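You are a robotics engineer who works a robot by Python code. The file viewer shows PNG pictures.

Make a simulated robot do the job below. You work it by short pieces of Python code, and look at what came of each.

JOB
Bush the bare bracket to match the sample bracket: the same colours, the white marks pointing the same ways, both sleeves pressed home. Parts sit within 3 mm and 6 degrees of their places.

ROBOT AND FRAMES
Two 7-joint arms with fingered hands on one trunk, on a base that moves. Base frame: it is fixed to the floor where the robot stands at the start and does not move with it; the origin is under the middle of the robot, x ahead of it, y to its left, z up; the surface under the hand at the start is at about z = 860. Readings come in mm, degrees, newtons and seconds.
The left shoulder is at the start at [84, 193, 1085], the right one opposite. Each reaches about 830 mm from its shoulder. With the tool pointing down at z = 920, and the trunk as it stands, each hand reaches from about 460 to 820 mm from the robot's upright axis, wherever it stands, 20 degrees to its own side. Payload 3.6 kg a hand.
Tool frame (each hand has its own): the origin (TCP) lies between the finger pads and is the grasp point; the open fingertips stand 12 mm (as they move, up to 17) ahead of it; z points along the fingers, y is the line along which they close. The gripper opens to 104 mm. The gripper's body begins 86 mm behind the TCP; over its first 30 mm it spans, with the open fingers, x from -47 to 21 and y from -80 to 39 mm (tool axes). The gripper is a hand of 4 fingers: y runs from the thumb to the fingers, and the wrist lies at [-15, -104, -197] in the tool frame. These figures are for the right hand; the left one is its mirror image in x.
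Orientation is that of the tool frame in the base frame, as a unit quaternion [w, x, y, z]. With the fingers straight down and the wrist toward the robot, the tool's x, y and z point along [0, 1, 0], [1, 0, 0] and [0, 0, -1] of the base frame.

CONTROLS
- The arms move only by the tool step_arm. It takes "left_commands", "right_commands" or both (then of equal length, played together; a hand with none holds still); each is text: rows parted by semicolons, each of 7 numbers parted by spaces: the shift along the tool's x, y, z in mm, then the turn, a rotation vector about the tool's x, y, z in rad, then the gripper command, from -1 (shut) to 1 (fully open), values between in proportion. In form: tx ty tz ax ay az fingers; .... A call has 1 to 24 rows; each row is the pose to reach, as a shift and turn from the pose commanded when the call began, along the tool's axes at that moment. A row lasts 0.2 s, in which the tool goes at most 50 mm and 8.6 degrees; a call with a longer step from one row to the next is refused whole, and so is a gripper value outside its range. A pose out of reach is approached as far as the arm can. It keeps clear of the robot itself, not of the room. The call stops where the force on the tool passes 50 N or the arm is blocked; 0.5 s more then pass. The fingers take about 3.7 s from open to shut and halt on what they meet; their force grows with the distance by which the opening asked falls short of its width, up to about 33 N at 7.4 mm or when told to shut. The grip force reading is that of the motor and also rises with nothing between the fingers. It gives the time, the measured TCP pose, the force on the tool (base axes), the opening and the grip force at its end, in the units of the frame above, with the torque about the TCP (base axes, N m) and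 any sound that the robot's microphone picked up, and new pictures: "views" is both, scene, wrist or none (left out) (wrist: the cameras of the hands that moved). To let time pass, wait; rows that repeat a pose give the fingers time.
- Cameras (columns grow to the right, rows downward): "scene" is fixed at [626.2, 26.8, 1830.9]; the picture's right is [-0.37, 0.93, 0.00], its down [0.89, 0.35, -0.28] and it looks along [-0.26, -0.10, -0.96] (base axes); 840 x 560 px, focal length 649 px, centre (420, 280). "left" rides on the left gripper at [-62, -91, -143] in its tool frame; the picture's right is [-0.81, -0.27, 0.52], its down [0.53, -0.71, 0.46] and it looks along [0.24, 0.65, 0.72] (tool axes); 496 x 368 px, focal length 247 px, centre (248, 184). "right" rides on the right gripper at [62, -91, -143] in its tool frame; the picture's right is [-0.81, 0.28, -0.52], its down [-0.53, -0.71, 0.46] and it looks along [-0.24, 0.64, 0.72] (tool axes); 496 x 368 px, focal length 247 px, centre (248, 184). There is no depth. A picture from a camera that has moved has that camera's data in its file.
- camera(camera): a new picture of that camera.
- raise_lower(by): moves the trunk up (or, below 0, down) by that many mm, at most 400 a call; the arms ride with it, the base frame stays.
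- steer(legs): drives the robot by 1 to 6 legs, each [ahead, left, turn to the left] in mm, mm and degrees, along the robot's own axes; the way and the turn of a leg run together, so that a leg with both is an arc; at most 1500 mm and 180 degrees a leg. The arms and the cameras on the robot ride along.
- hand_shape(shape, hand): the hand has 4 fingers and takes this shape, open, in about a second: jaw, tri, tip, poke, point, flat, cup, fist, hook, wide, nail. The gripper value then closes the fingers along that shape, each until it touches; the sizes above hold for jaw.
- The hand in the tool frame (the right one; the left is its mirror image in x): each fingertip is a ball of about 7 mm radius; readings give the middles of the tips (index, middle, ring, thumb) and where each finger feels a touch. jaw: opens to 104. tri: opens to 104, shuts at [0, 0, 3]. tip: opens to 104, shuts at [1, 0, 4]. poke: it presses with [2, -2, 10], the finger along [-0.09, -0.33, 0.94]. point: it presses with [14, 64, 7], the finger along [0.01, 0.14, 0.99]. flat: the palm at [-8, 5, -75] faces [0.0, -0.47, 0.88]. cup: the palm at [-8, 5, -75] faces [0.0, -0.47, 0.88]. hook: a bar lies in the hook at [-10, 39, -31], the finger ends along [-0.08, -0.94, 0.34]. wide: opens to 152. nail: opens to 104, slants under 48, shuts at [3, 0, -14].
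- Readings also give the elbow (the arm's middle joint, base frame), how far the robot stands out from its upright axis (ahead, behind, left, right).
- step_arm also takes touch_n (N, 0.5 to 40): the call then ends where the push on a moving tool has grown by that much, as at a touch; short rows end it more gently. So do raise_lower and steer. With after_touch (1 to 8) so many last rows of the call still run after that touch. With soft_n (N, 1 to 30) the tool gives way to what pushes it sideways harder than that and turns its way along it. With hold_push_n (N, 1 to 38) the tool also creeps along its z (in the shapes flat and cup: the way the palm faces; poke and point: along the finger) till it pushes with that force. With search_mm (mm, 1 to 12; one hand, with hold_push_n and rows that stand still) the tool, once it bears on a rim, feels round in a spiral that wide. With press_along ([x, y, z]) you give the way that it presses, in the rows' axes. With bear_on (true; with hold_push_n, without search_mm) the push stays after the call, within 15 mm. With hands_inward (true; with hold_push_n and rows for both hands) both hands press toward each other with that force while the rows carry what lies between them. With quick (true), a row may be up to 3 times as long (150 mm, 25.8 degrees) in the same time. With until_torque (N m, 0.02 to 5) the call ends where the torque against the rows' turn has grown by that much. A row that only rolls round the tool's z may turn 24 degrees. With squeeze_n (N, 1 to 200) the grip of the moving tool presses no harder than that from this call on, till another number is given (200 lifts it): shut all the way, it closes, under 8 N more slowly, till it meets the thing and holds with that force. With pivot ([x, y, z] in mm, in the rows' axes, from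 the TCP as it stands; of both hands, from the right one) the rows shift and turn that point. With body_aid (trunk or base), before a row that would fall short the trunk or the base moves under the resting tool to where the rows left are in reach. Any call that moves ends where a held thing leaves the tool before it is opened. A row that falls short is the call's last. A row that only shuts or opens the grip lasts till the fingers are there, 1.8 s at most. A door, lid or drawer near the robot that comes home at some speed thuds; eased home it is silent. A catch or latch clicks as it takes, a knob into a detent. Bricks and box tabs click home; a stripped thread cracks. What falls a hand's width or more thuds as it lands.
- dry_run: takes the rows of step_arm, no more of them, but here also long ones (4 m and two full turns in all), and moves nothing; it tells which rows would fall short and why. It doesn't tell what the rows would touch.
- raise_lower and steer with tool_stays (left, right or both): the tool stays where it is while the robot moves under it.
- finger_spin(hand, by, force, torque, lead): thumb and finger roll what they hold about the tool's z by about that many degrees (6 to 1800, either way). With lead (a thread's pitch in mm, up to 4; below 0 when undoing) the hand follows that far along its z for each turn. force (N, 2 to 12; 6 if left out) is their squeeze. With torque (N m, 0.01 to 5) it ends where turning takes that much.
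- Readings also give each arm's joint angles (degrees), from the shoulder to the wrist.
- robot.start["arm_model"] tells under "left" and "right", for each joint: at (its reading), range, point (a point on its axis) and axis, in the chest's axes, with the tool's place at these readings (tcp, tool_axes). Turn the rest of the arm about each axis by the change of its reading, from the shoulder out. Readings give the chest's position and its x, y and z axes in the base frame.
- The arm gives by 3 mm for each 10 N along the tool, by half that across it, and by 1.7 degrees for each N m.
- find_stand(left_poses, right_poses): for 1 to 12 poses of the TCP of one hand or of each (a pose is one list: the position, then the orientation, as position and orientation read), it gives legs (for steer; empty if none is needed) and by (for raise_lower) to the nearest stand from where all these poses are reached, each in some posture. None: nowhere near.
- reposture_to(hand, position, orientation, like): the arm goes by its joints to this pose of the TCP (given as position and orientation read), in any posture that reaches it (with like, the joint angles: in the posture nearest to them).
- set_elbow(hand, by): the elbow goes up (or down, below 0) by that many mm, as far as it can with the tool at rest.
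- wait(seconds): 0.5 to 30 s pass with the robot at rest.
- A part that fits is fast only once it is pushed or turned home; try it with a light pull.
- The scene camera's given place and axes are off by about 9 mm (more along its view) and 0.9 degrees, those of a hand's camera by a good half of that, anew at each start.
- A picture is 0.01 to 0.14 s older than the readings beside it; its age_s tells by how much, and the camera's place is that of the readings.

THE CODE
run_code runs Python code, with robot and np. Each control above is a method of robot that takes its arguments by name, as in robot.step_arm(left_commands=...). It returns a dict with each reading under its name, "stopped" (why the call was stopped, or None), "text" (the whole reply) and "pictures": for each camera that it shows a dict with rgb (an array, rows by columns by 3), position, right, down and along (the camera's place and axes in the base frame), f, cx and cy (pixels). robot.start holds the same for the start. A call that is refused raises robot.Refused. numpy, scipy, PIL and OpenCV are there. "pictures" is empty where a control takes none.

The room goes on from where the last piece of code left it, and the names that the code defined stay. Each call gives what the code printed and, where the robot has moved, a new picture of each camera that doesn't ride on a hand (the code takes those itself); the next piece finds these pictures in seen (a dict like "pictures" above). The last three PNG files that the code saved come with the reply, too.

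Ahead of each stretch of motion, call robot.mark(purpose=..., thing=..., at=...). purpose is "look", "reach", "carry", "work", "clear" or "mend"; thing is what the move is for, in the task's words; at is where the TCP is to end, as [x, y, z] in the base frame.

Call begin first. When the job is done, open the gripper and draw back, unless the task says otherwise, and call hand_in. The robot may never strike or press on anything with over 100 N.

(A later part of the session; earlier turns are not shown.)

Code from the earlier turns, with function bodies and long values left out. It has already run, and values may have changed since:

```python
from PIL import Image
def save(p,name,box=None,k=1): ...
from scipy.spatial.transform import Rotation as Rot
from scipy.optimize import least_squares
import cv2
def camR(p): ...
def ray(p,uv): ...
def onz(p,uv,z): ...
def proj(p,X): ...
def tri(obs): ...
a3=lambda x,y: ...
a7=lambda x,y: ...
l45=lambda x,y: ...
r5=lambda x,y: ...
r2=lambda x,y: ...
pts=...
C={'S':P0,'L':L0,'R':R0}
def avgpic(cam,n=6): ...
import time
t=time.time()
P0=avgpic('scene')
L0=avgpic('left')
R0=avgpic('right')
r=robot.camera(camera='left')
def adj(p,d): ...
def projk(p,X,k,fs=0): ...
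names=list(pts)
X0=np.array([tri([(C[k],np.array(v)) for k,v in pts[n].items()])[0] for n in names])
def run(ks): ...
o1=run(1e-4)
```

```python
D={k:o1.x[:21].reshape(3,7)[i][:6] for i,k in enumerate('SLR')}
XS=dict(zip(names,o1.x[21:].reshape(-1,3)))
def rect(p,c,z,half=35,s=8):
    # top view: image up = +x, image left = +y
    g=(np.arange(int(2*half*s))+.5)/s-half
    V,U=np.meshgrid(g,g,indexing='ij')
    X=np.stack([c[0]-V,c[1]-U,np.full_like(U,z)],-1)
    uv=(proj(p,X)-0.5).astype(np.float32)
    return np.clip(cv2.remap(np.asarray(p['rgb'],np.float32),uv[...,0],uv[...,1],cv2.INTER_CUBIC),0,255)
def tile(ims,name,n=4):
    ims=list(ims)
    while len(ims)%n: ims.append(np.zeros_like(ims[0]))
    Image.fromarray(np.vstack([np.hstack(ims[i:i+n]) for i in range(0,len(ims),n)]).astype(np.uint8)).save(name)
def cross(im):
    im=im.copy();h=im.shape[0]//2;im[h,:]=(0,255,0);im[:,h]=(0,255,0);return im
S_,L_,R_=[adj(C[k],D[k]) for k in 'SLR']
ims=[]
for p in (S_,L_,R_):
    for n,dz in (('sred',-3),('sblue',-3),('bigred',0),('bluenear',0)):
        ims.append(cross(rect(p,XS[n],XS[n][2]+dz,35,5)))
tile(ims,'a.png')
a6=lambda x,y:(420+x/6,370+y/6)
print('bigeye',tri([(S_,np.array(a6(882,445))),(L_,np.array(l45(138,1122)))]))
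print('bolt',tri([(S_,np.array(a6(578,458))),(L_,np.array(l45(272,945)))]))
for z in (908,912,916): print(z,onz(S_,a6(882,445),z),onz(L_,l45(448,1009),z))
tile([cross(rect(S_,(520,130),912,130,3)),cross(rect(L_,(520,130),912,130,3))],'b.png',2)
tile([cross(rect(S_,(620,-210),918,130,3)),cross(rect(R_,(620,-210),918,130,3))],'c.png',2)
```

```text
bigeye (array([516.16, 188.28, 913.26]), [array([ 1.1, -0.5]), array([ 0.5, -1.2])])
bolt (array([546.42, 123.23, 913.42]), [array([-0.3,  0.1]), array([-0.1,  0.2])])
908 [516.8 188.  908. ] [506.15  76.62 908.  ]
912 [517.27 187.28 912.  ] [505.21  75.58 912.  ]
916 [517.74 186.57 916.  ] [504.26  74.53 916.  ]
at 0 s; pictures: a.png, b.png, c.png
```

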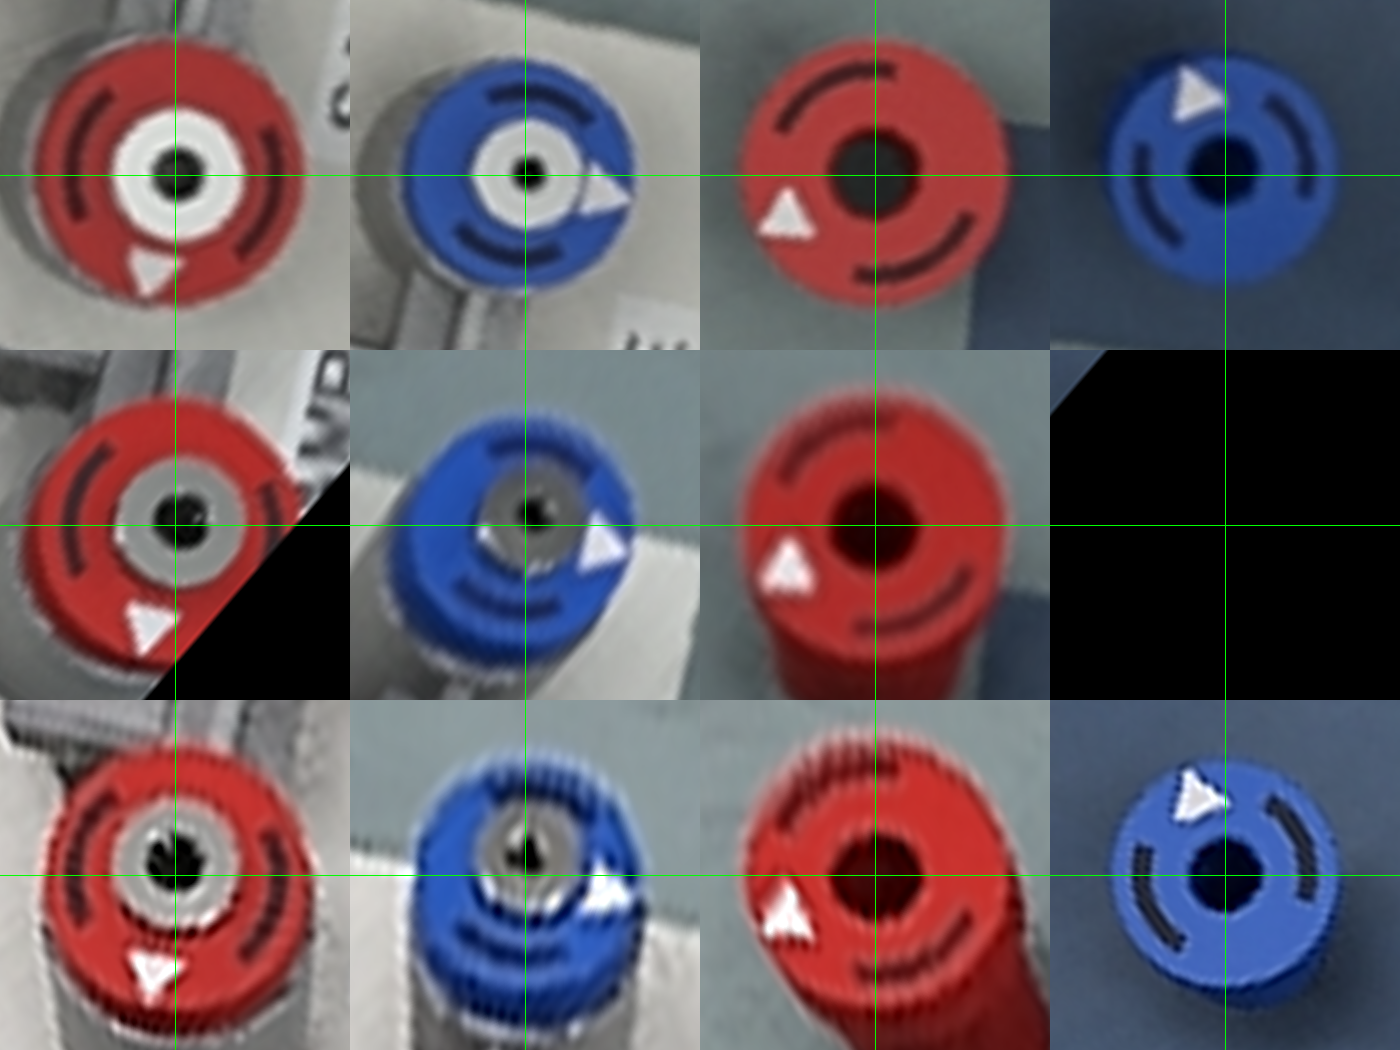

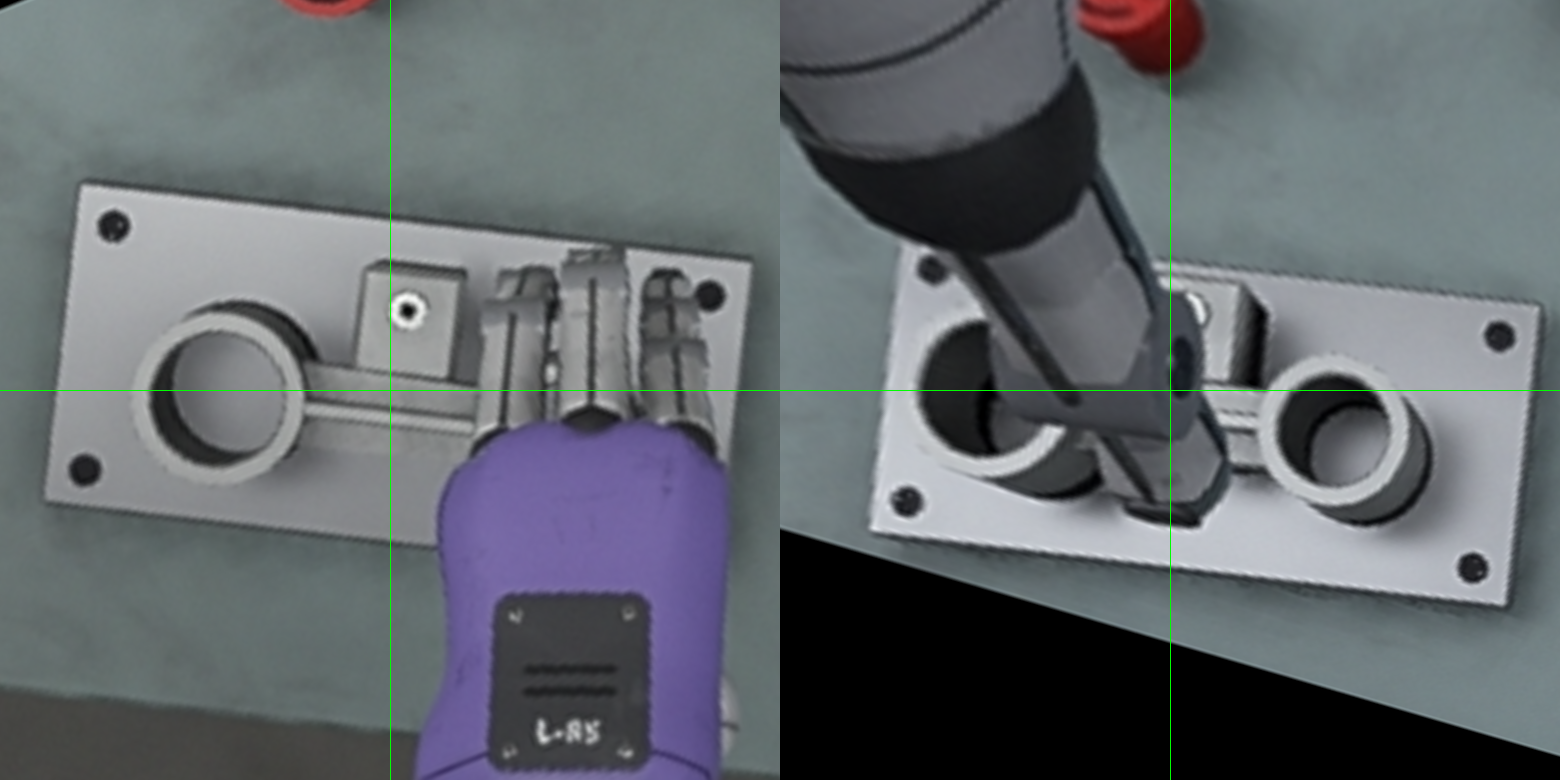

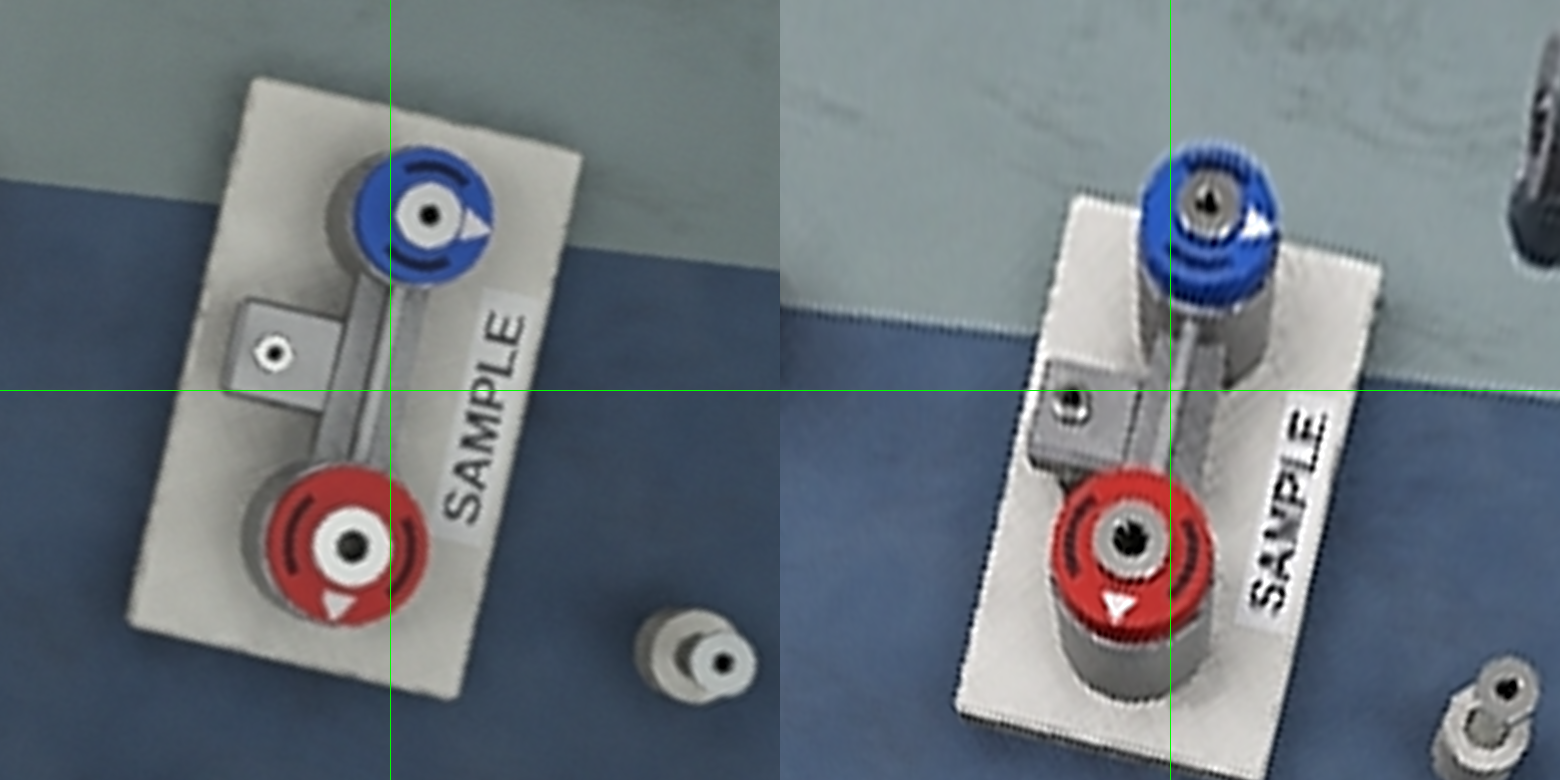

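```python
RD=np.array([[0,1,0],[1,0,0],[0,0,-1.]]).T
def Ryaw(psi): return Rot.from_euler('z',psi,degrees=True).as_matrix()@RD
def q2R(q): return Rot.from_quat([q[1],q[2],q[3],q[0]]).as_matrix()
def R2q(R): q=Rot.from_matrix(R).as_quat(); return [q[3],q[0],q[1],q[2]]
ST=dict(robot.start)
CMD={h:(np.array(ST[h+'_position'],float),q2R(ST[h+'_orientation'])) for h in ('left','right')}
def rowsfor(base,poses):
    p0,Rb=base;out=[]
    for p,R,g in poses:
        t=Rb.T@(np.asarray(p,float)-p0);a=Rot.from_matrix(Rb.T@R).as_rotvec()
        out.append(' '.join(['%.2f'%v for v in t]+['%.5f'%v for v in a]+['%.4f'%g]))
    return '; '.join(out)
def dry(h,wps):
    r=robot.dry_run(**{h+'_commands':rowsfor(CMD[h],[(w[:3],Ryaw(w[3]),1) for w in wps])})
    print(r['text']); return r
r=dry('left',[(683,-32,980,0),(683,-32,905,0),(683,-32,980,0),(517,187,980,-34),(517,187,915,-34)])
print(r.keys())
r=dry('left',[(683,-32,980,-25),(683,-32,905,-25),(683,-32,980,-25),(517,187,980,-59),(517,187,915,-59)])
for p0 in (-30,-45,-60,-75):
    print(p0)
    dry('right',[(434,-162,980,p0),(434,-162,905,p0),(434,-162,980,p0),(470,-40,980,p0+76),(505,76,980,p0+152),(505,76,915,p0+152)])
```

```text
every row is in reach
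left fingertips at the last pose, as now bent (base frame): [[562.0, 149.0, 911.0], [572.0, 163.0, 910.0], [583.0, 176.0, 914.0], [468.0, 220.0, 912.0]]
dict_keys(['stopped', 'text', 'every row is in reach', 'left fingertips at the last pose, as now bent (base frame)', 'pictures'])
every row is in reach
left fingertips at the last pose, as now bent (base frame): [[542.0, 134.0, 911.0], [557.0, 142.0, 910.0], [572.0, 150.0, 914.0], [487.0, 237.0, 912.0]]
-30
right hand would fall short: row 5, 6 (row 5: joint 7 at its end (1 is at the shoulder); short by 90.0 mm and 56.0 degrees; the last pose is in reach with the trunk moved by 50.0 mm; with body_aid the robot looks for a place from which the rows are in reach)
right fingertips at the last pose, as now bent (base frame): [[469.0, 122.0, 912.0], [483.0, 132.0, 911.0], [498.0, 141.0, 915.0], [536.0, 26.0, 913.0]]
-45
right hand would fall short: row 5, 6 (row 5: joint 2, 7 at its end (1 is at the shoulder); short by 63.0 mm and 40.0 degrees; another posture of the arm reaches the last pose; with body_aid the robot looks for a place from which the rows are in reach)
right fingertips at the last pose, as now bent (base frame): [[482.0, 130.0, 912.0], [498.0, 136.0, 911.0], [515.0, 141.0, 915.0], [522.0, 20.0, 913.0]]
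-60
right hand would fall short: row 5, 6 (row 5: joint 2 at its end (1 is at the shoulder); short by 48.0 mm and 30.0 degrees; another posture of the arm reaches the last pose; with body_aid the robot looks for a place from which the rows are in reach)
right fingertips at the last pose, as now bent (base frame): [[497.0, 134.0, 912.0], [514.0, 136.0, 911.0], [531.0, 136.0, 915.0], [507.0, 17.0, 913.0]]
-75
right hand would fall short: row 5, 6 (row 5: joint 2 at its end (1 is at the shoulder); short by 55.0 mm and 33.0 degrees; another posture of the arm reaches the last pose; with body_aid the robot looks for a place from which the rows are in reach)
right fingertips at the last pose, as now bent (base frame): [[512.0, 134.0, 912.0], [529.0, 131.0, 911.0], [546.0, 128.0, 915.0], [492.0, 19.0, 913.0]]
at 0 s; pictures: scene
```

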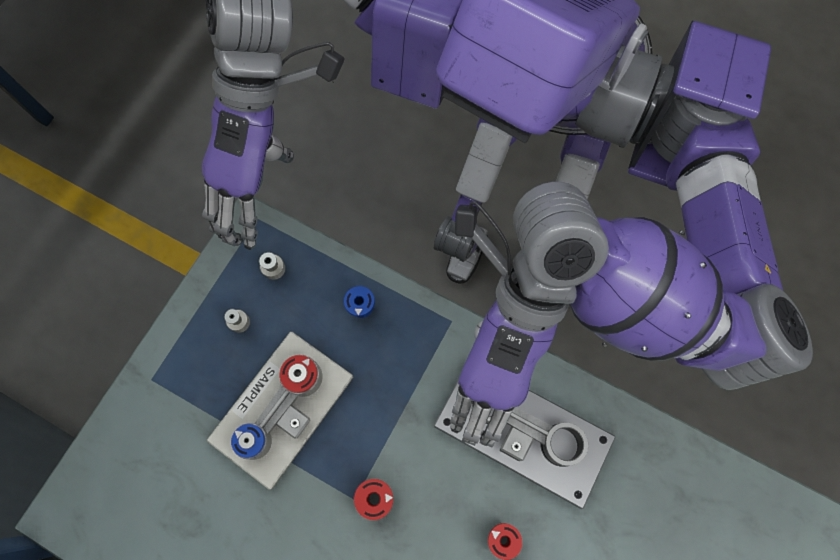

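```python
def dry(h,wps,base=None):
    r=robot.dry_run(**{h+'_commands':rowsfor(CMD[h],[(w[:3],Ryaw(w[3]),1) for w in wps])})
    print(r['text'].split('\n')[0]); return r
pre=[(683,-32,905,-10),(517,187,980,-44),(517,187,915,-44),(517,187,980,-44)]
for p0 in (-90,-105,-120,-135,-150,-165):
    print('L',p0,end=' ')
    dry('left',pre+[(434,-162,980,p0),(434,-162,905,p0),(434,-162,980,p0),(470,-40,980,p0+76),(505,76,980,p0+152),(505,76,915,p0+152)])
for p0 in (-90,-105,-120,-135):
    print('R',p0,end=' ')
    dry('right',[(434,-162,980,p0),(434,-162,905,p0),(434,-162,980,p0),(470,-40,980,p0+76),(505,76,980,p0+152),(505,76,915,p0+152)])
for p0 in (0,20,40):
    print('R sleeves',p0,end=' ')
    dry('right',[(429,-315,980,p0),(429,-315,905,p0),(429,-315,980,p0),(517,187,980,p0+20),(517,187,920,p0+20),(517,187,980,p0+20),(528,-326,980,p0),(528,-326,905,p0),(505,76,980,p0+20),(505,76,920,p0+20)])
for p0 in (-40,-60,-80):
    print('L sleeves',p0,end=' ')
    dry('left',[(505,76,980,-20),(429,-315,980,p0),(429,-315,905,p0),(429,-315,980,p0),(517,187,980,-40),(517,187,920,-40),(517,187,980,-40),(528,-326,980,p0),(528,-326,905,p0),(505,76,980,-40),(505,76,920,-40)])
```

```text
L -90 every row is in reach
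L -105 every row is in reach
L -120 every row is in reach
L -135 every row is in reach
L -150 every row is in reach
L -165 every row is in reach
R -90 right hand would fall short: row 1, 2, 3, 4, 5, 6 (row 1: joint 2, 6 at its end (1 is at the shoulder); short by 10.0 mm and 4.0 degrees; another posture of the arm reaches the last pose; with body_aid the robot looks for a place from which the rows are in reach)
R -105 right hand would fall short: row 1, 2, 3, 4, 5, 6 (row 1: joint 2, 6 at its end (1 is at the shoulder); short by 24.0 mm and 13.0 degrees; another posture of the arm reaches the last pose; with body_aid the robot looks for a place from which the rows are in reach)
R -120 right hand would fall short: row 1, 2, 3, 4, 5, 6 (row 1: joint 2, 6 at its end (1 is at the shoulder); short by 36.0 mm and 23.0 degrees; the last pose is in reach with the trunk moved by 50.0 mm; with body_aid the robot looks for a place from which the rows are in reach)
R -135 right hand would fall short: row 1, 2, 3, 4, 5, 6 (row 1: joint 2, 6 at its end (1 is at the shoulder); short by 46.0 mm and 33.0 degrees; the last pose is in reach with the trunk moved by 50.0 mm; with body_aid the robot looks for a place from which the rows are in reach)
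R sleeves 0 right hand would fall short: row 4, 5, 6, 7, 9, 10 (row 4: joint 2 at its end (1 is at the shoulder); short by 208.0 mm and 8.0 degrees; the last pose is in reach with the trunk moved by 50.0 mm; with body_aid the robot looks for a place from which the rows are in reach)
R sleeves 20 right hand would fall short: row 4, 5, 6, 7, 9, 10 (row 4: the arm would meet the other arm; short by 131.0 mm and 5.0 degrees; another posture of the arm reaches the last pose; with body_aid the robot looks for a place from which the rows are in reach)
R sleeves 40 right hand would fall short: row 1, 2, 3, 4, 5, 6, 7, 8, 9 (row 1: joint 7 at its end (1 is at the shoulder); short by 32.0 mm and 10.0 degrees; another posture of the arm reaches the last pose; with body_aid the robot looks for a place from which the rows are in reach)
L sleeves -40 left hand would fall short: row 2, 3, 4, 8, 9 (row 2: the arm would meet the other arm; short by 26.0 mm and 1.0 degrees; another posture of the arm reaches the last pose; with body_aid the robot looks for a place from which the rows are in reach)
L sleeves -60 left hand would fall short: row 8, 9 (row 8: the arm would meet the robot's body; short by 29.0 mm and 1.0 degrees; another posture of the arm reaches the last pose; with body_aid the robot looks for a place from which the rows are in reach)
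L sleeves -80 left hand would fall short: row 2, 4, 8, 9 (row 2: the arm would meet the other arm; short by 9.0 mm and 1.0 degrees; another posture of the arm reaches the last pose; with body_aid the robot looks for a place from which the rows are in reach)
at 0 s; pictures: scene
```

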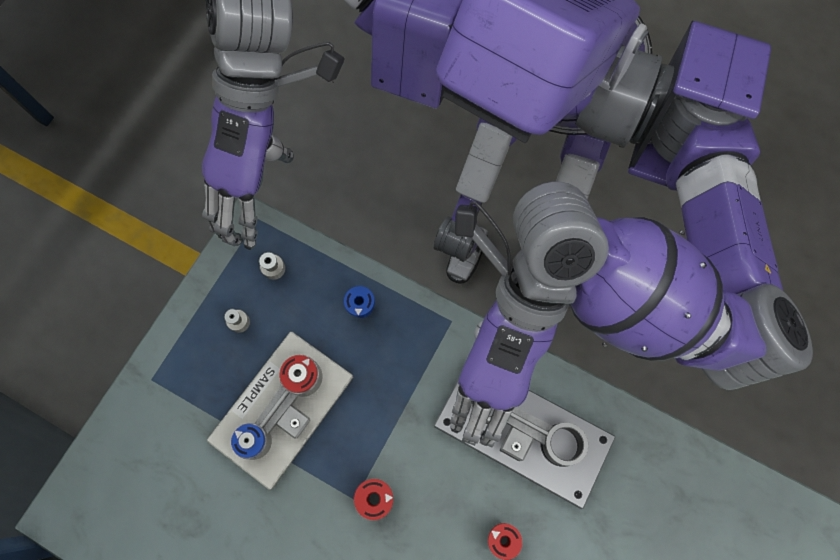

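```python
for p0 in (-90,-100,-110,-120,-135):
    print('L sleeves',p0,end=' ')
    dry('left',[(505,76,980,20),(429,-315,980,p0),(429,-315,900,p0),(429,-315,980,p0),(517,187,980,-60),(517,187,920,-60),(517,187,980,-60),(528,-326,980,p0),(528,-326,900,p0),(505,76,980,-60),(505,76,920,-60)])
AM=robot.start['arm_model']
def fk(h,q,st=None):
    st=st or ST
    m=AM[h];T=np.eye(4);Ps=[]
    for i in range(7):
        a=np.array(m['axis'][i]);p=np.array(m['point'][i])
        Ps.append(T[:3,:3]@p+T[:3,3])
        R=Rot.from_rotvec(a/np.linalg.norm(a)*np.radians(q[i]-m['at'][i])).as_matrix()
        E=np.eye(4);E[:3,:3]=R;E[:3,3]=p-R@p;T=T@E
    Cx=np.array(st['chest axes']).T;c=np.array(st['chest position'])
    return c+Cx@(T[:3,:3]@m['tcp']+T[:3,3]),Cx@T[:3,:3]@np.array(m['tool_axes']).T,[c+Cx@p for p in Ps]
print(fk('left',AM['left']['at']))
def ik(h,p,R,q0):
    rg=np.array(AM[h]['range'])
    q0=np.clip(q0,rg[:,0]+.01,rg[:,1]-.01)
    def f(q):
        a,B,_=fk(h,q);return np.r_[a-p,Rot.from_matrix(B@R.T).as_rotvec()*300,(q-q0)*0.02,(q-rg.mean(1))*0.005]
    o=least_squares(f,q0,bounds=(rg[:,0],rg[:,1]));return o.x,np.linalg.norm(o.fun[:6])
q=np.array(AM['left']['at']);prev=np.array([509,43,1133,0.])
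for w in [(683,-32,980,-20),(683,-32,905,-20),(517,187,980,-54),(517,187,915,-54),(434,-162,980,-135),(434,-162,905,-135),(505,76,980,17),(505,76,915,17),(429,-315,980,-100),(528,-326,905,-100)]:
    w=np.array(w,float)
    for t in np.linspace(0,1,6)[1:]:
        v=prev+(w-prev)*t;q,e=ik('left',v[:3],Ryaw(v[3]),q)
    prev=w;print(w,np.round(q),round(e,1),np.round(fk('left',q)[2][3]))
```

```text
L sleeves -90 left hand would fall short: row 2, 3, 4, 8, 9 (row 2: the arm would meet the other arm; short by 11.0 mm and 3.0 degrees; another posture of the arm reaches the last pose; with body_aid the robot looks for a place from which the rows are in reach)
L sleeves -100 left hand would fall short: row 2, 3, 4, 8, 9, 10 (row 2: the arm would meet the other arm; short by 15.0 mm and 4.0 degrees; another posture of the arm reaches the last pose; with body_aid the robot looks for a place from which the rows are in reach)
L sleeves -110 left hand would fall short: row 2, 3, 4, 8, 9, 10 (row 2: the arm would meet the other arm; short by 17.0 mm and 6.0 degrees; another posture of the arm reaches the last pose; with body_aid the robot looks for a place from which the rows are in reach)
L sleeves -120 left hand would fall short: row 2, 3, 4, 8, 9, 10 (row 2: the arm would meet the robot's body; short by 24.0 mm and 8.0 degrees; another posture of the arm reaches the last pose; with body_aid the robot looks for a place from which the rows are in reach)
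L sleeves -135 left hand would fall short: row 2, 3, 4, 5, 8, 9, 10 (row 2: the arm would meet the robot's body; short by 40.0 mm and 15.0 degrees; another posture of the arm reaches the last pose; with body_aid the robot looks for a place from which the rows are in reach)
(array([ 509.25,   41.4 , 1132.39]), array([[ 0.,  1., -0.],
       [ 1., -0., -0.],
       [-0., -0., -1.]]), [array([  84.08,  123.1 , 1084.47]), array([  84.08,  191.1 , 1084.47]), array([ 168.44,  227.5 , 1102.53]), array([ 371.04,  290.  , 1162.17]), array([ 400.22,  219.9 , 1221.88]), array([ 405.01,   56.5 , 1329.73]), array([ 438.06,   56.4 , 1285.81])])
[683. -32. 980. -20.] [117.   7. -58.  63.  51. -82.  27.] 0.0 [ 397.  203. 1067.]
[683. -32. 905. -20.] [105.   5. -51.  66.  39. -80.  25.] 0.0 [ 386.  198. 1003.]
[517. 187. 980. -54.] [ 91.  45. -24. 107.  82. -98.  -8.] 0.0 [292. 401. 981.]
[517. 187. 915. -54.] [ 81.  47. -25. 109.  78. -90. -12.] 0.0 [265. 411. 953.]
[ 434. -162.  980. -135.] [ 109.  -11.  -46.   68.   91. -107.  -56.] 0.0 [ 382.  110. 1030.]
[ 434. -162.  905. -135.] [  99.  -11.  -47.   71.   82. -106.  -61.] 0.0 [367. 113. 975.]
[505.  76. 980.  17.] [ 120.   31.  -67.  119.   58. -115.   90.] 0.0 [ 365.  329. 1076.]
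[505.  76. 915.  17.] [ 106.   31.  -65.  122.   45. -115.   87.] 0.0 [ 356.  327. 1010.]
[ 429. -315.  980. -100.] [124. -23. -68.  54.  92. -74. -25.] 0.1 [ 361.   44. 1097.]
[ 528. -326.  905. -100.] [125. -23. -90.  36. 117. -60. -47.] 37.3 [ 360.   42. 1092.]
at 0 s; pictures: scene
```

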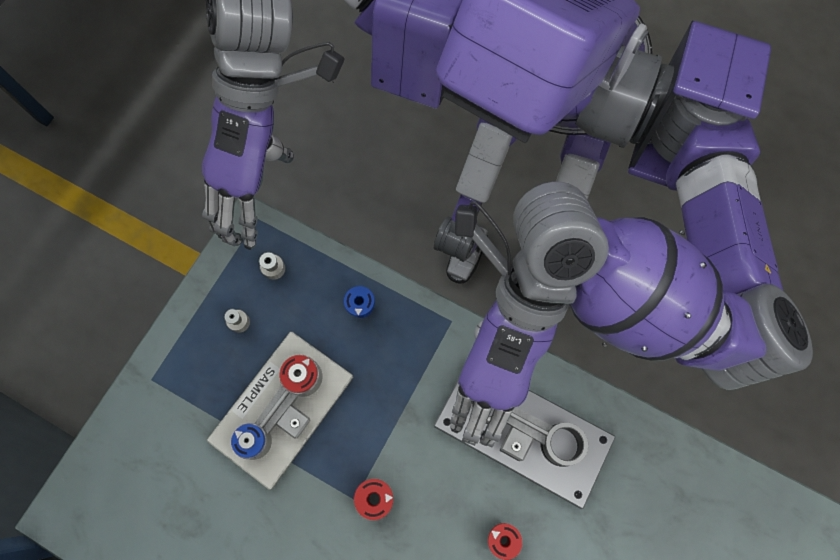

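```python
for pa,pb in ((0,20),(0,40),(-10,50),(10,60)):
    q=np.array(AM['right']['at']);prev=np.array([401,-271,1128,0.])
    for w in [(429,-315,980,pa),(429,-315,900,pa),(429,-315,990,pa),(517,187,990,pb),(517,187,925,pb),(528,-326,980,pa),(528,-326,900,pa),(505,76,990,pb-10),(505,76,925,pb-10)]:
        w=np.array(w,float)
        for t in np.linspace(0,1,6)[1:]:
            v=prev+(w-prev)*t;q,e=ik('right',v[:3],Ryaw(v[3]),q)
        prev=w;print(w,np.round(q),round(e,1),np.round(fk('right',q)[2][3]))
    print()
```

```text
[ 429. -315.  980.    0.] [  49.  113.   -7.  133.  -94.   54. -132.] 0.0 [  80. -482. 1209.]
[ 429. -315.  900.    0.] [  39.  111.  -14.  137. -114.   45. -120.] 0.0 [ 101. -488. 1193.]
[ 429. -315.  990.    0.] [  47.  123.   -8.  133.  -88.   45. -133.] 0.0 [  74. -459. 1251.]
[517. 187. 990.  20.] [ -44.  147.   90.  119. -115.   61. -106.] 159.7 [ 355. -340. 1146.]
[517. 187. 925.  20.] [ -54.  147.   90.  120. -125.   61. -105.] 158.6 [ 361. -340. 1096.]
[ 528. -326.  980.    0.] [ -25.  105.   71.  113. -101.   68. -140.] 0.0 [ 179. -489. 1132.]
[ 528. -326.  900.    0.] [ -12.  107.   41.  115. -109.   52. -132.] 0.0 [ 178. -487. 1145.]
[505.  76. 990.  10.] [ -40.  147.   90.  120. -111.   74.  -99.] 79.3 [ 350. -340. 1163.]
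[505.  76. 925.  10.] [ -51.  147.   90.  122. -122.   75.  -98.] 77.9 [ 360. -340. 1110.]

[ 429. -315.  980.    0.] [  49.  113.   -7.  133.  -94.   54. -132.] 0.0 [  80. -482. 1209.]
[ 429. -315.  900.    0.] [  39.  111.  -14.  137. -114.   45. -120.] 0.0 [ 101. -488. 1193.]
[ 429. -315.  990.    0.] [  47.  123.   -8.  133.  -88.   45. -133.] 0.0 [  74. -459. 1251.]
[517. 187. 990.  40.] [ -45.  147.   90.  116. -109.   52. -127.] 141.8 [ 356. -340. 1141.]
[517. 187. 925.  40.] [ -55.  147.   90.  117. -119.   51. -126.] 140.4 [ 362. -340. 1093.]
[ 528. -326.  980.    0.] [ -17.  106.   62.  113. -100.   66. -140.] 0.0 [ 176. -488. 1143.]
[ 528. -326.  900.    0.] [  -8.  109.   35.  115. -108.   49. -131.] 0.0 [ 179. -484. 1157.]
[505.  76. 990.  30.] [ -41.  147.   90.  117. -107.   65. -120.] 56.7 [ 352. -340. 1159.]
[505.  76. 925.  30.] [ -52.  147.   90.  118. -118.   65. -118.] 54.8 [ 361. -340. 1108.]

[ 429. -315.  980.  -10.] [  43.  118.   -3.  135.  -98.   55. -116.] 0.0 [  88. -470. 1234.]
[ 429. -315.  900.  -10.] [  32.  115.   -8.  139. -120.   50. -102.] 0.0 [ 117. -478. 1212.]
[ 429. -315.  990.  -10.] [  43.  127.   -5.  135.  -93.   47. -117.] 0.0 [  81. -445. 1272.]
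[517. 187. 990.  50.] [ -45.  147.   90.  114. -104.   48. -139.] 136.3 [ 356. -340. 1139.]
[517. 187. 925.  50.] [ -55.  147.   90.  115. -114.   47. -138.] 134.8 [ 362. -340. 1093.]
[ 528. -326.  980.  -10.] [ -16.  108.   60.  115. -105.   70. -126.] 0.0 [ 183. -484. 1151.]
[ 528. -326.  900.  -10.] [  -7.  112.   33.  117. -114.   54. -115.] 0.0 [ 189. -477. 1170.]
[505.  76. 990.  40.] [ -41.  147.   90.  114. -102.   60. -132.] 48.5 [ 352. -340. 1157.]
[505.  76. 925.  40.] [ -52.  147.   90.  116. -113.   60. -130.] 46.3 [ 361. -340. 1108.]

[ 429. -315.  980.   10.] [  54.  109.  -11.  131.  -88.   53. -148.] 0.0 [  77. -491. 1186.]
[ 429. -315.  900.   10.] [  45.  109.  -19.  134. -106.   41. -138.] 0.0 [  92. -492. 1181.]
[ 429. -315.  990.   10.] [  50.  118.  -10.  130.  -82.   46. -150.] 0.0 [  71. -473. 1227.]
[517. 187. 990.  60.] [ -46.  147.   90.  113.  -97.   45. -153.] 133.5 [ 357. -340. 1137.]
[517. 187. 925.  60.] [ -55.  147.   90.  113. -107.   44. -151.] 131.8 [ 362. -340. 1092.]
[ 528. -326.  980.   10.] [ -18.  104.   63.  110.  -93.   63. -154.] 0.0 [ 173. -490. 1138.]
[ 528. -326.  900.   10.] [  -9.  107.   36.  113. -100.   46. -148.] 0.0 [ 174. -487. 1149.]
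[505.  76. 990.  50.] [ -42.  147.   90.  112.  -96.   56. -145.] 43.1 [ 353. -340. 1154.]
[505.  76. 925.  50.] [ -52.  147.   90.  113. -107.   55. -143.] 40.6 [ 361. -340. 1107.]
at 0 s; pictures: none, as the robot has not moved
```

```python
from scipy.interpolate import BSpline
GAP={'left':104.,'right':104.}
LOG=[]
def g_of(mm): return float(np.clip(2*mm/104-1,-1,1))
def yaw_of(R): return np.degrees(np.arctan2(R[1,1],R[0,1]))
def upd(r,h=None,show=True):
    ST.update({k:v for k,v in r.items() if k not in('pictures',)});LOG.append({k:v for k,v in r.items() if k!='pictures'})
    if show:
        o='right' if h=='left' else 'left'
        print('\n'.join(l for l in r['text'].split('\n') if not (h and l.startswith(o+'_')) and not l.startswith(('trunk','stands','chest axes'))))
        if h:
            R=q2R(ST[h+'_orientation']);print('yaw %.2f'%yaw_of(R),'tilt',np.degrees(R[:2,2]))
    return r
def meas(h): return np.array(ST[h+'_position'],float),q2R(ST[h+'_orientation'])
def path(h,wps,gap=None,vmax=42,wmax=7.5,nmin=2,yaw0=None):
    p0,R0_=CMD[h];y0=yaw_of(R0_) if yaw0 is None else yaw0
    W=np.array([np.r_[p0,y0]]+[np.array(w,float) for w in wps]);k=min(2,len(W)-1)
    kn=np.r_[[0]*k,np.linspace(0,1,len(W)-k+1),[1]*k]
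    Q=BSpline(kn,W,k)(np.linspace(0,1,800));d=np.diff(Q,axis=0)
    s=np.r_[0,np.cumsum(np.maximum(np.maximum(np.linalg.norm(d[:,:3],axis=1)/vmax,abs(d[:,3])/wmax),1e-9))]
    for n in range(nmin,60):
        w=np.minimum(1,np.minimum(np.arange(1,n+1),np.arange(n,0,-1))/2.5)
        if w.max()*s[-1]/w.sum()<=1: break
    u=np.cumsum(w)/w.sum();g1=GAP[h] if gap is None else gap
    out=[]
    for i,t in enumerate(u):
        v=np.array([np.interp(t*s[-1],s,Q[:,j]) for j in range(4)])
        out.append((v[:3],Ryaw(v[3]),g_of(g1)))
    return out
def play(h,poses,show=True,**kw):
    r=robot.step_arm(**{h+'_commands':rowsfor(CMD[h],poses)},**kw);upd(r,h,show)
    GAP[h]=(poses[-1][2]+1)*52
    if r['stopped'] or 'hold_push_n' in kw or 'soft_n' in kw: CMD[h]=meas(h)
    else: CMD[h]=(np.array(poses[-1][0],float),poses[-1][1])
    return r
VIEWS=[dict(n='S0',c='S',p=P0),dict(n='L0',c='L',p=L0,pose=meas('left'),tips=ST['left_fingertips']),dict(n='R0',c='R',p=R0,pose=meas('right'),tips=ST['right_fingertips'])]
def snap(cam,name,n=4):
    p=avgpic(cam,n);v=dict(n=name,c=cam[0].upper(),p=p)
    if cam!='scene': v.update(pose=meas(cam),tips=ST[cam+'_fingertips'])
    VIEWS.append(v);return p
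robot.mark(purpose='reach',thing='big red bush',at=[683.5,-31.7,905])
upd(robot.hand_shape(shape='tri',hand='left'),'left')
ps=path('left',[(675,-28,1060,-8),(683.5,-31.7,960,-8)],gap=78)
print(len(ps))
play('left',ps)
L1=snap('left','L1');S1=snap('scene','S1')
save(L1,'l.png',k=2.5)
```

```text
time: 0.9
left_position: [509.1, 43.2, 1133.4]
left_orientation: [0.0, 0.707, 0.708, 0.0]
left_contact_force: [1.3, -0.1, -1.6]
left_wrist_torque: [0.03, 0.0, 0.03]
left_finger_gap: 102.1
left_finger_force: 0.0
left_shape: tri
left_fingertips: [[-7.5, 58.2, 3.3], [8.4, 58.7, 3.3], [25.3, -8.1, -50.7], [-0.8, -59.6, 2.3]]
left_joint angles: [135.6, 22.9, -57.0, 101.3, 70.0, -115.2, 67.2]
left_elbow: [372.0, 292.4, 1163.8]
robot x, y, heading: [-0.2, -0.1, -0.1]
chest position: [67.4, -1.5, 1095.5]
yaw 0.08 tilt [0. 0.]
9
time: 3.2
left_position: [682.7, -31.8, 959.7]
left_orientation: [-0.001, 0.756, 0.655, -0.001]
left_contact_force: [-0.3, -0.4, -0.3]
left_wrist_torque: [-0.02, 0.0, -0.01]
left_finger_gap: 77.5
left_finger_force: 0.1
left_shape: tri
left_fingertips: [[-7.6, 46.1, 4.0], [7.9, 46.4, 4.0], [26.1, -6.8, -54.2], [-0.2, -47.6, 2.7]]
left_joint angles: [125.5, 9.1, -79.2, 64.2, 60.2, -75.4, 47.8]
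left_elbow: [394.9, 216.3, 1104.6]
left joints allow a turn about the tool's z of: [60.0, -50.0]
robot x, y, heading: [-0.2, -0.1, -0.1]
chest position: [66.8, -0.3, 1098.8]
yaw -8.19 tilt [-0.16  0.01]
at 3 s; pictures: scene, l.png
```

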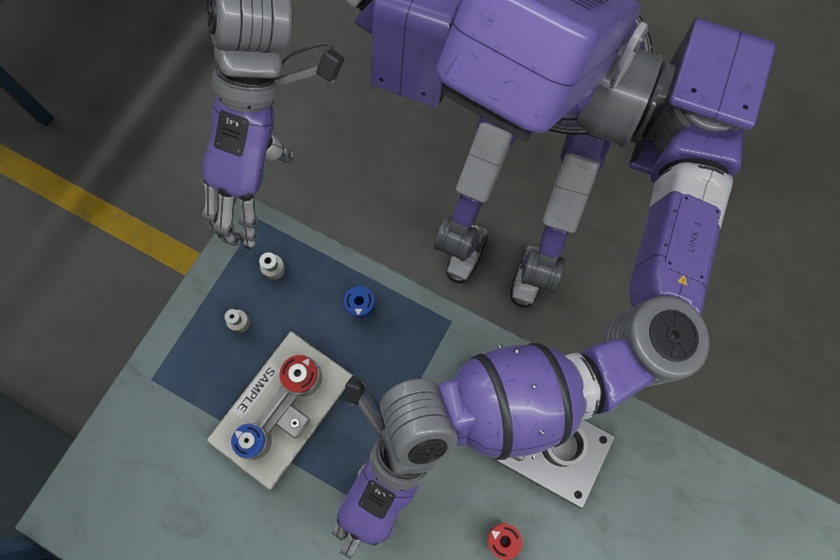

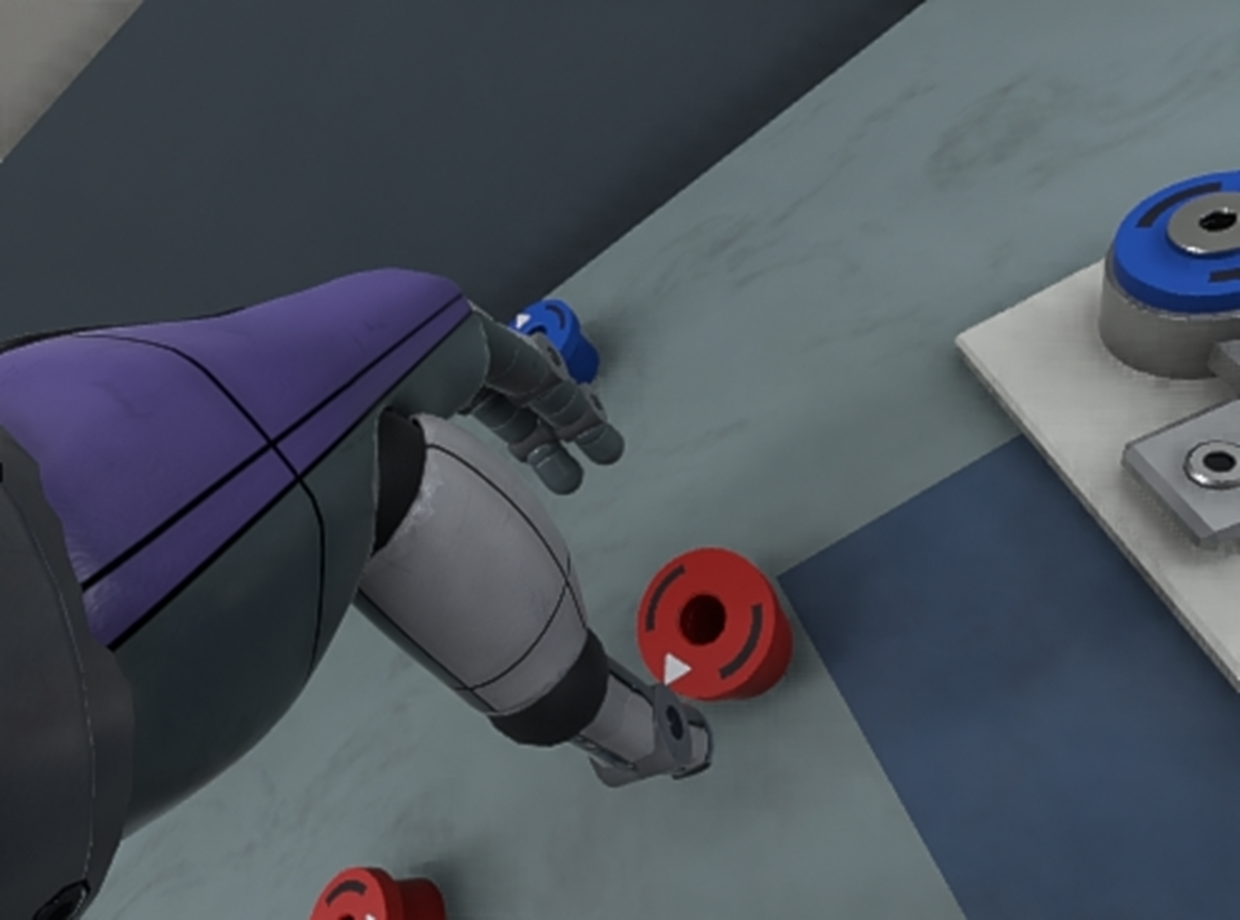

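```python
from PIL import ImageDraw
from scipy.ndimage import map_coordinates, gaussian_filter1d, gaussian_filter
V=lambda n:[v for v in VIEWS if v['n']==n][-1]
def cam(n): v=V(n);return adj(v['p'],D[v['c']])
def overlay(n,name,box,k,circles=(),balls=True,points=()):
    v=V(n);p=cam(n)
    im=Image.fromarray(np.clip(p['rgb'],0,255).astype(np.uint8)).crop(box);im=im.resize((int(im.width*k),int(im.height*k)),Image.BICUBIC)
    d=ImageDraw.Draw(im)
    def dots(X,col):
        for u in (proj(p,X)-box[:2])*k: d.ellipse([u[0]-1.2,u[1]-1.2,u[0]+1.2,u[1]+1.2],fill=col)
    a=np.linspace(0,2*np.pi,48,endpoint=False)
    for c in circles: dots(np.c_[c[0]+c[3]*np.cos(a),c[1]+c[3]*np.sin(a),a*0+c[2]],'lime')
    if len(points): dots(np.array(points),'cyan')
    if balls and 'pose' in v:
        for t in v['tips']:
            X=v['pose'][0]+v['pose'][1]@np.array(t);w=X-p['position'];w/=np.linalg.norm(w)
            e=np.cross(w,[1,0,0]);e/=np.linalg.norm(e);f=np.cross(w,e)
            dots(X+7*(np.outer(np.cos(a),e)+np.outer(np.sin(a),f)),'yellow')
    im.save(name)
x=XS['bigred']
overlay('L1','a.png',(190,140,330,330),7,[(*x,27),(*x,9),(x[0],x[1],x[2]-5,27),(x[0],x[1],864,22)])
overlay('L0','b.png',(180,130,320,340),6)
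overlay('R0','c.png',(190,130,320,340),6)
```

```text
at 3 s; pictures: a.png, b.png, c.png
```

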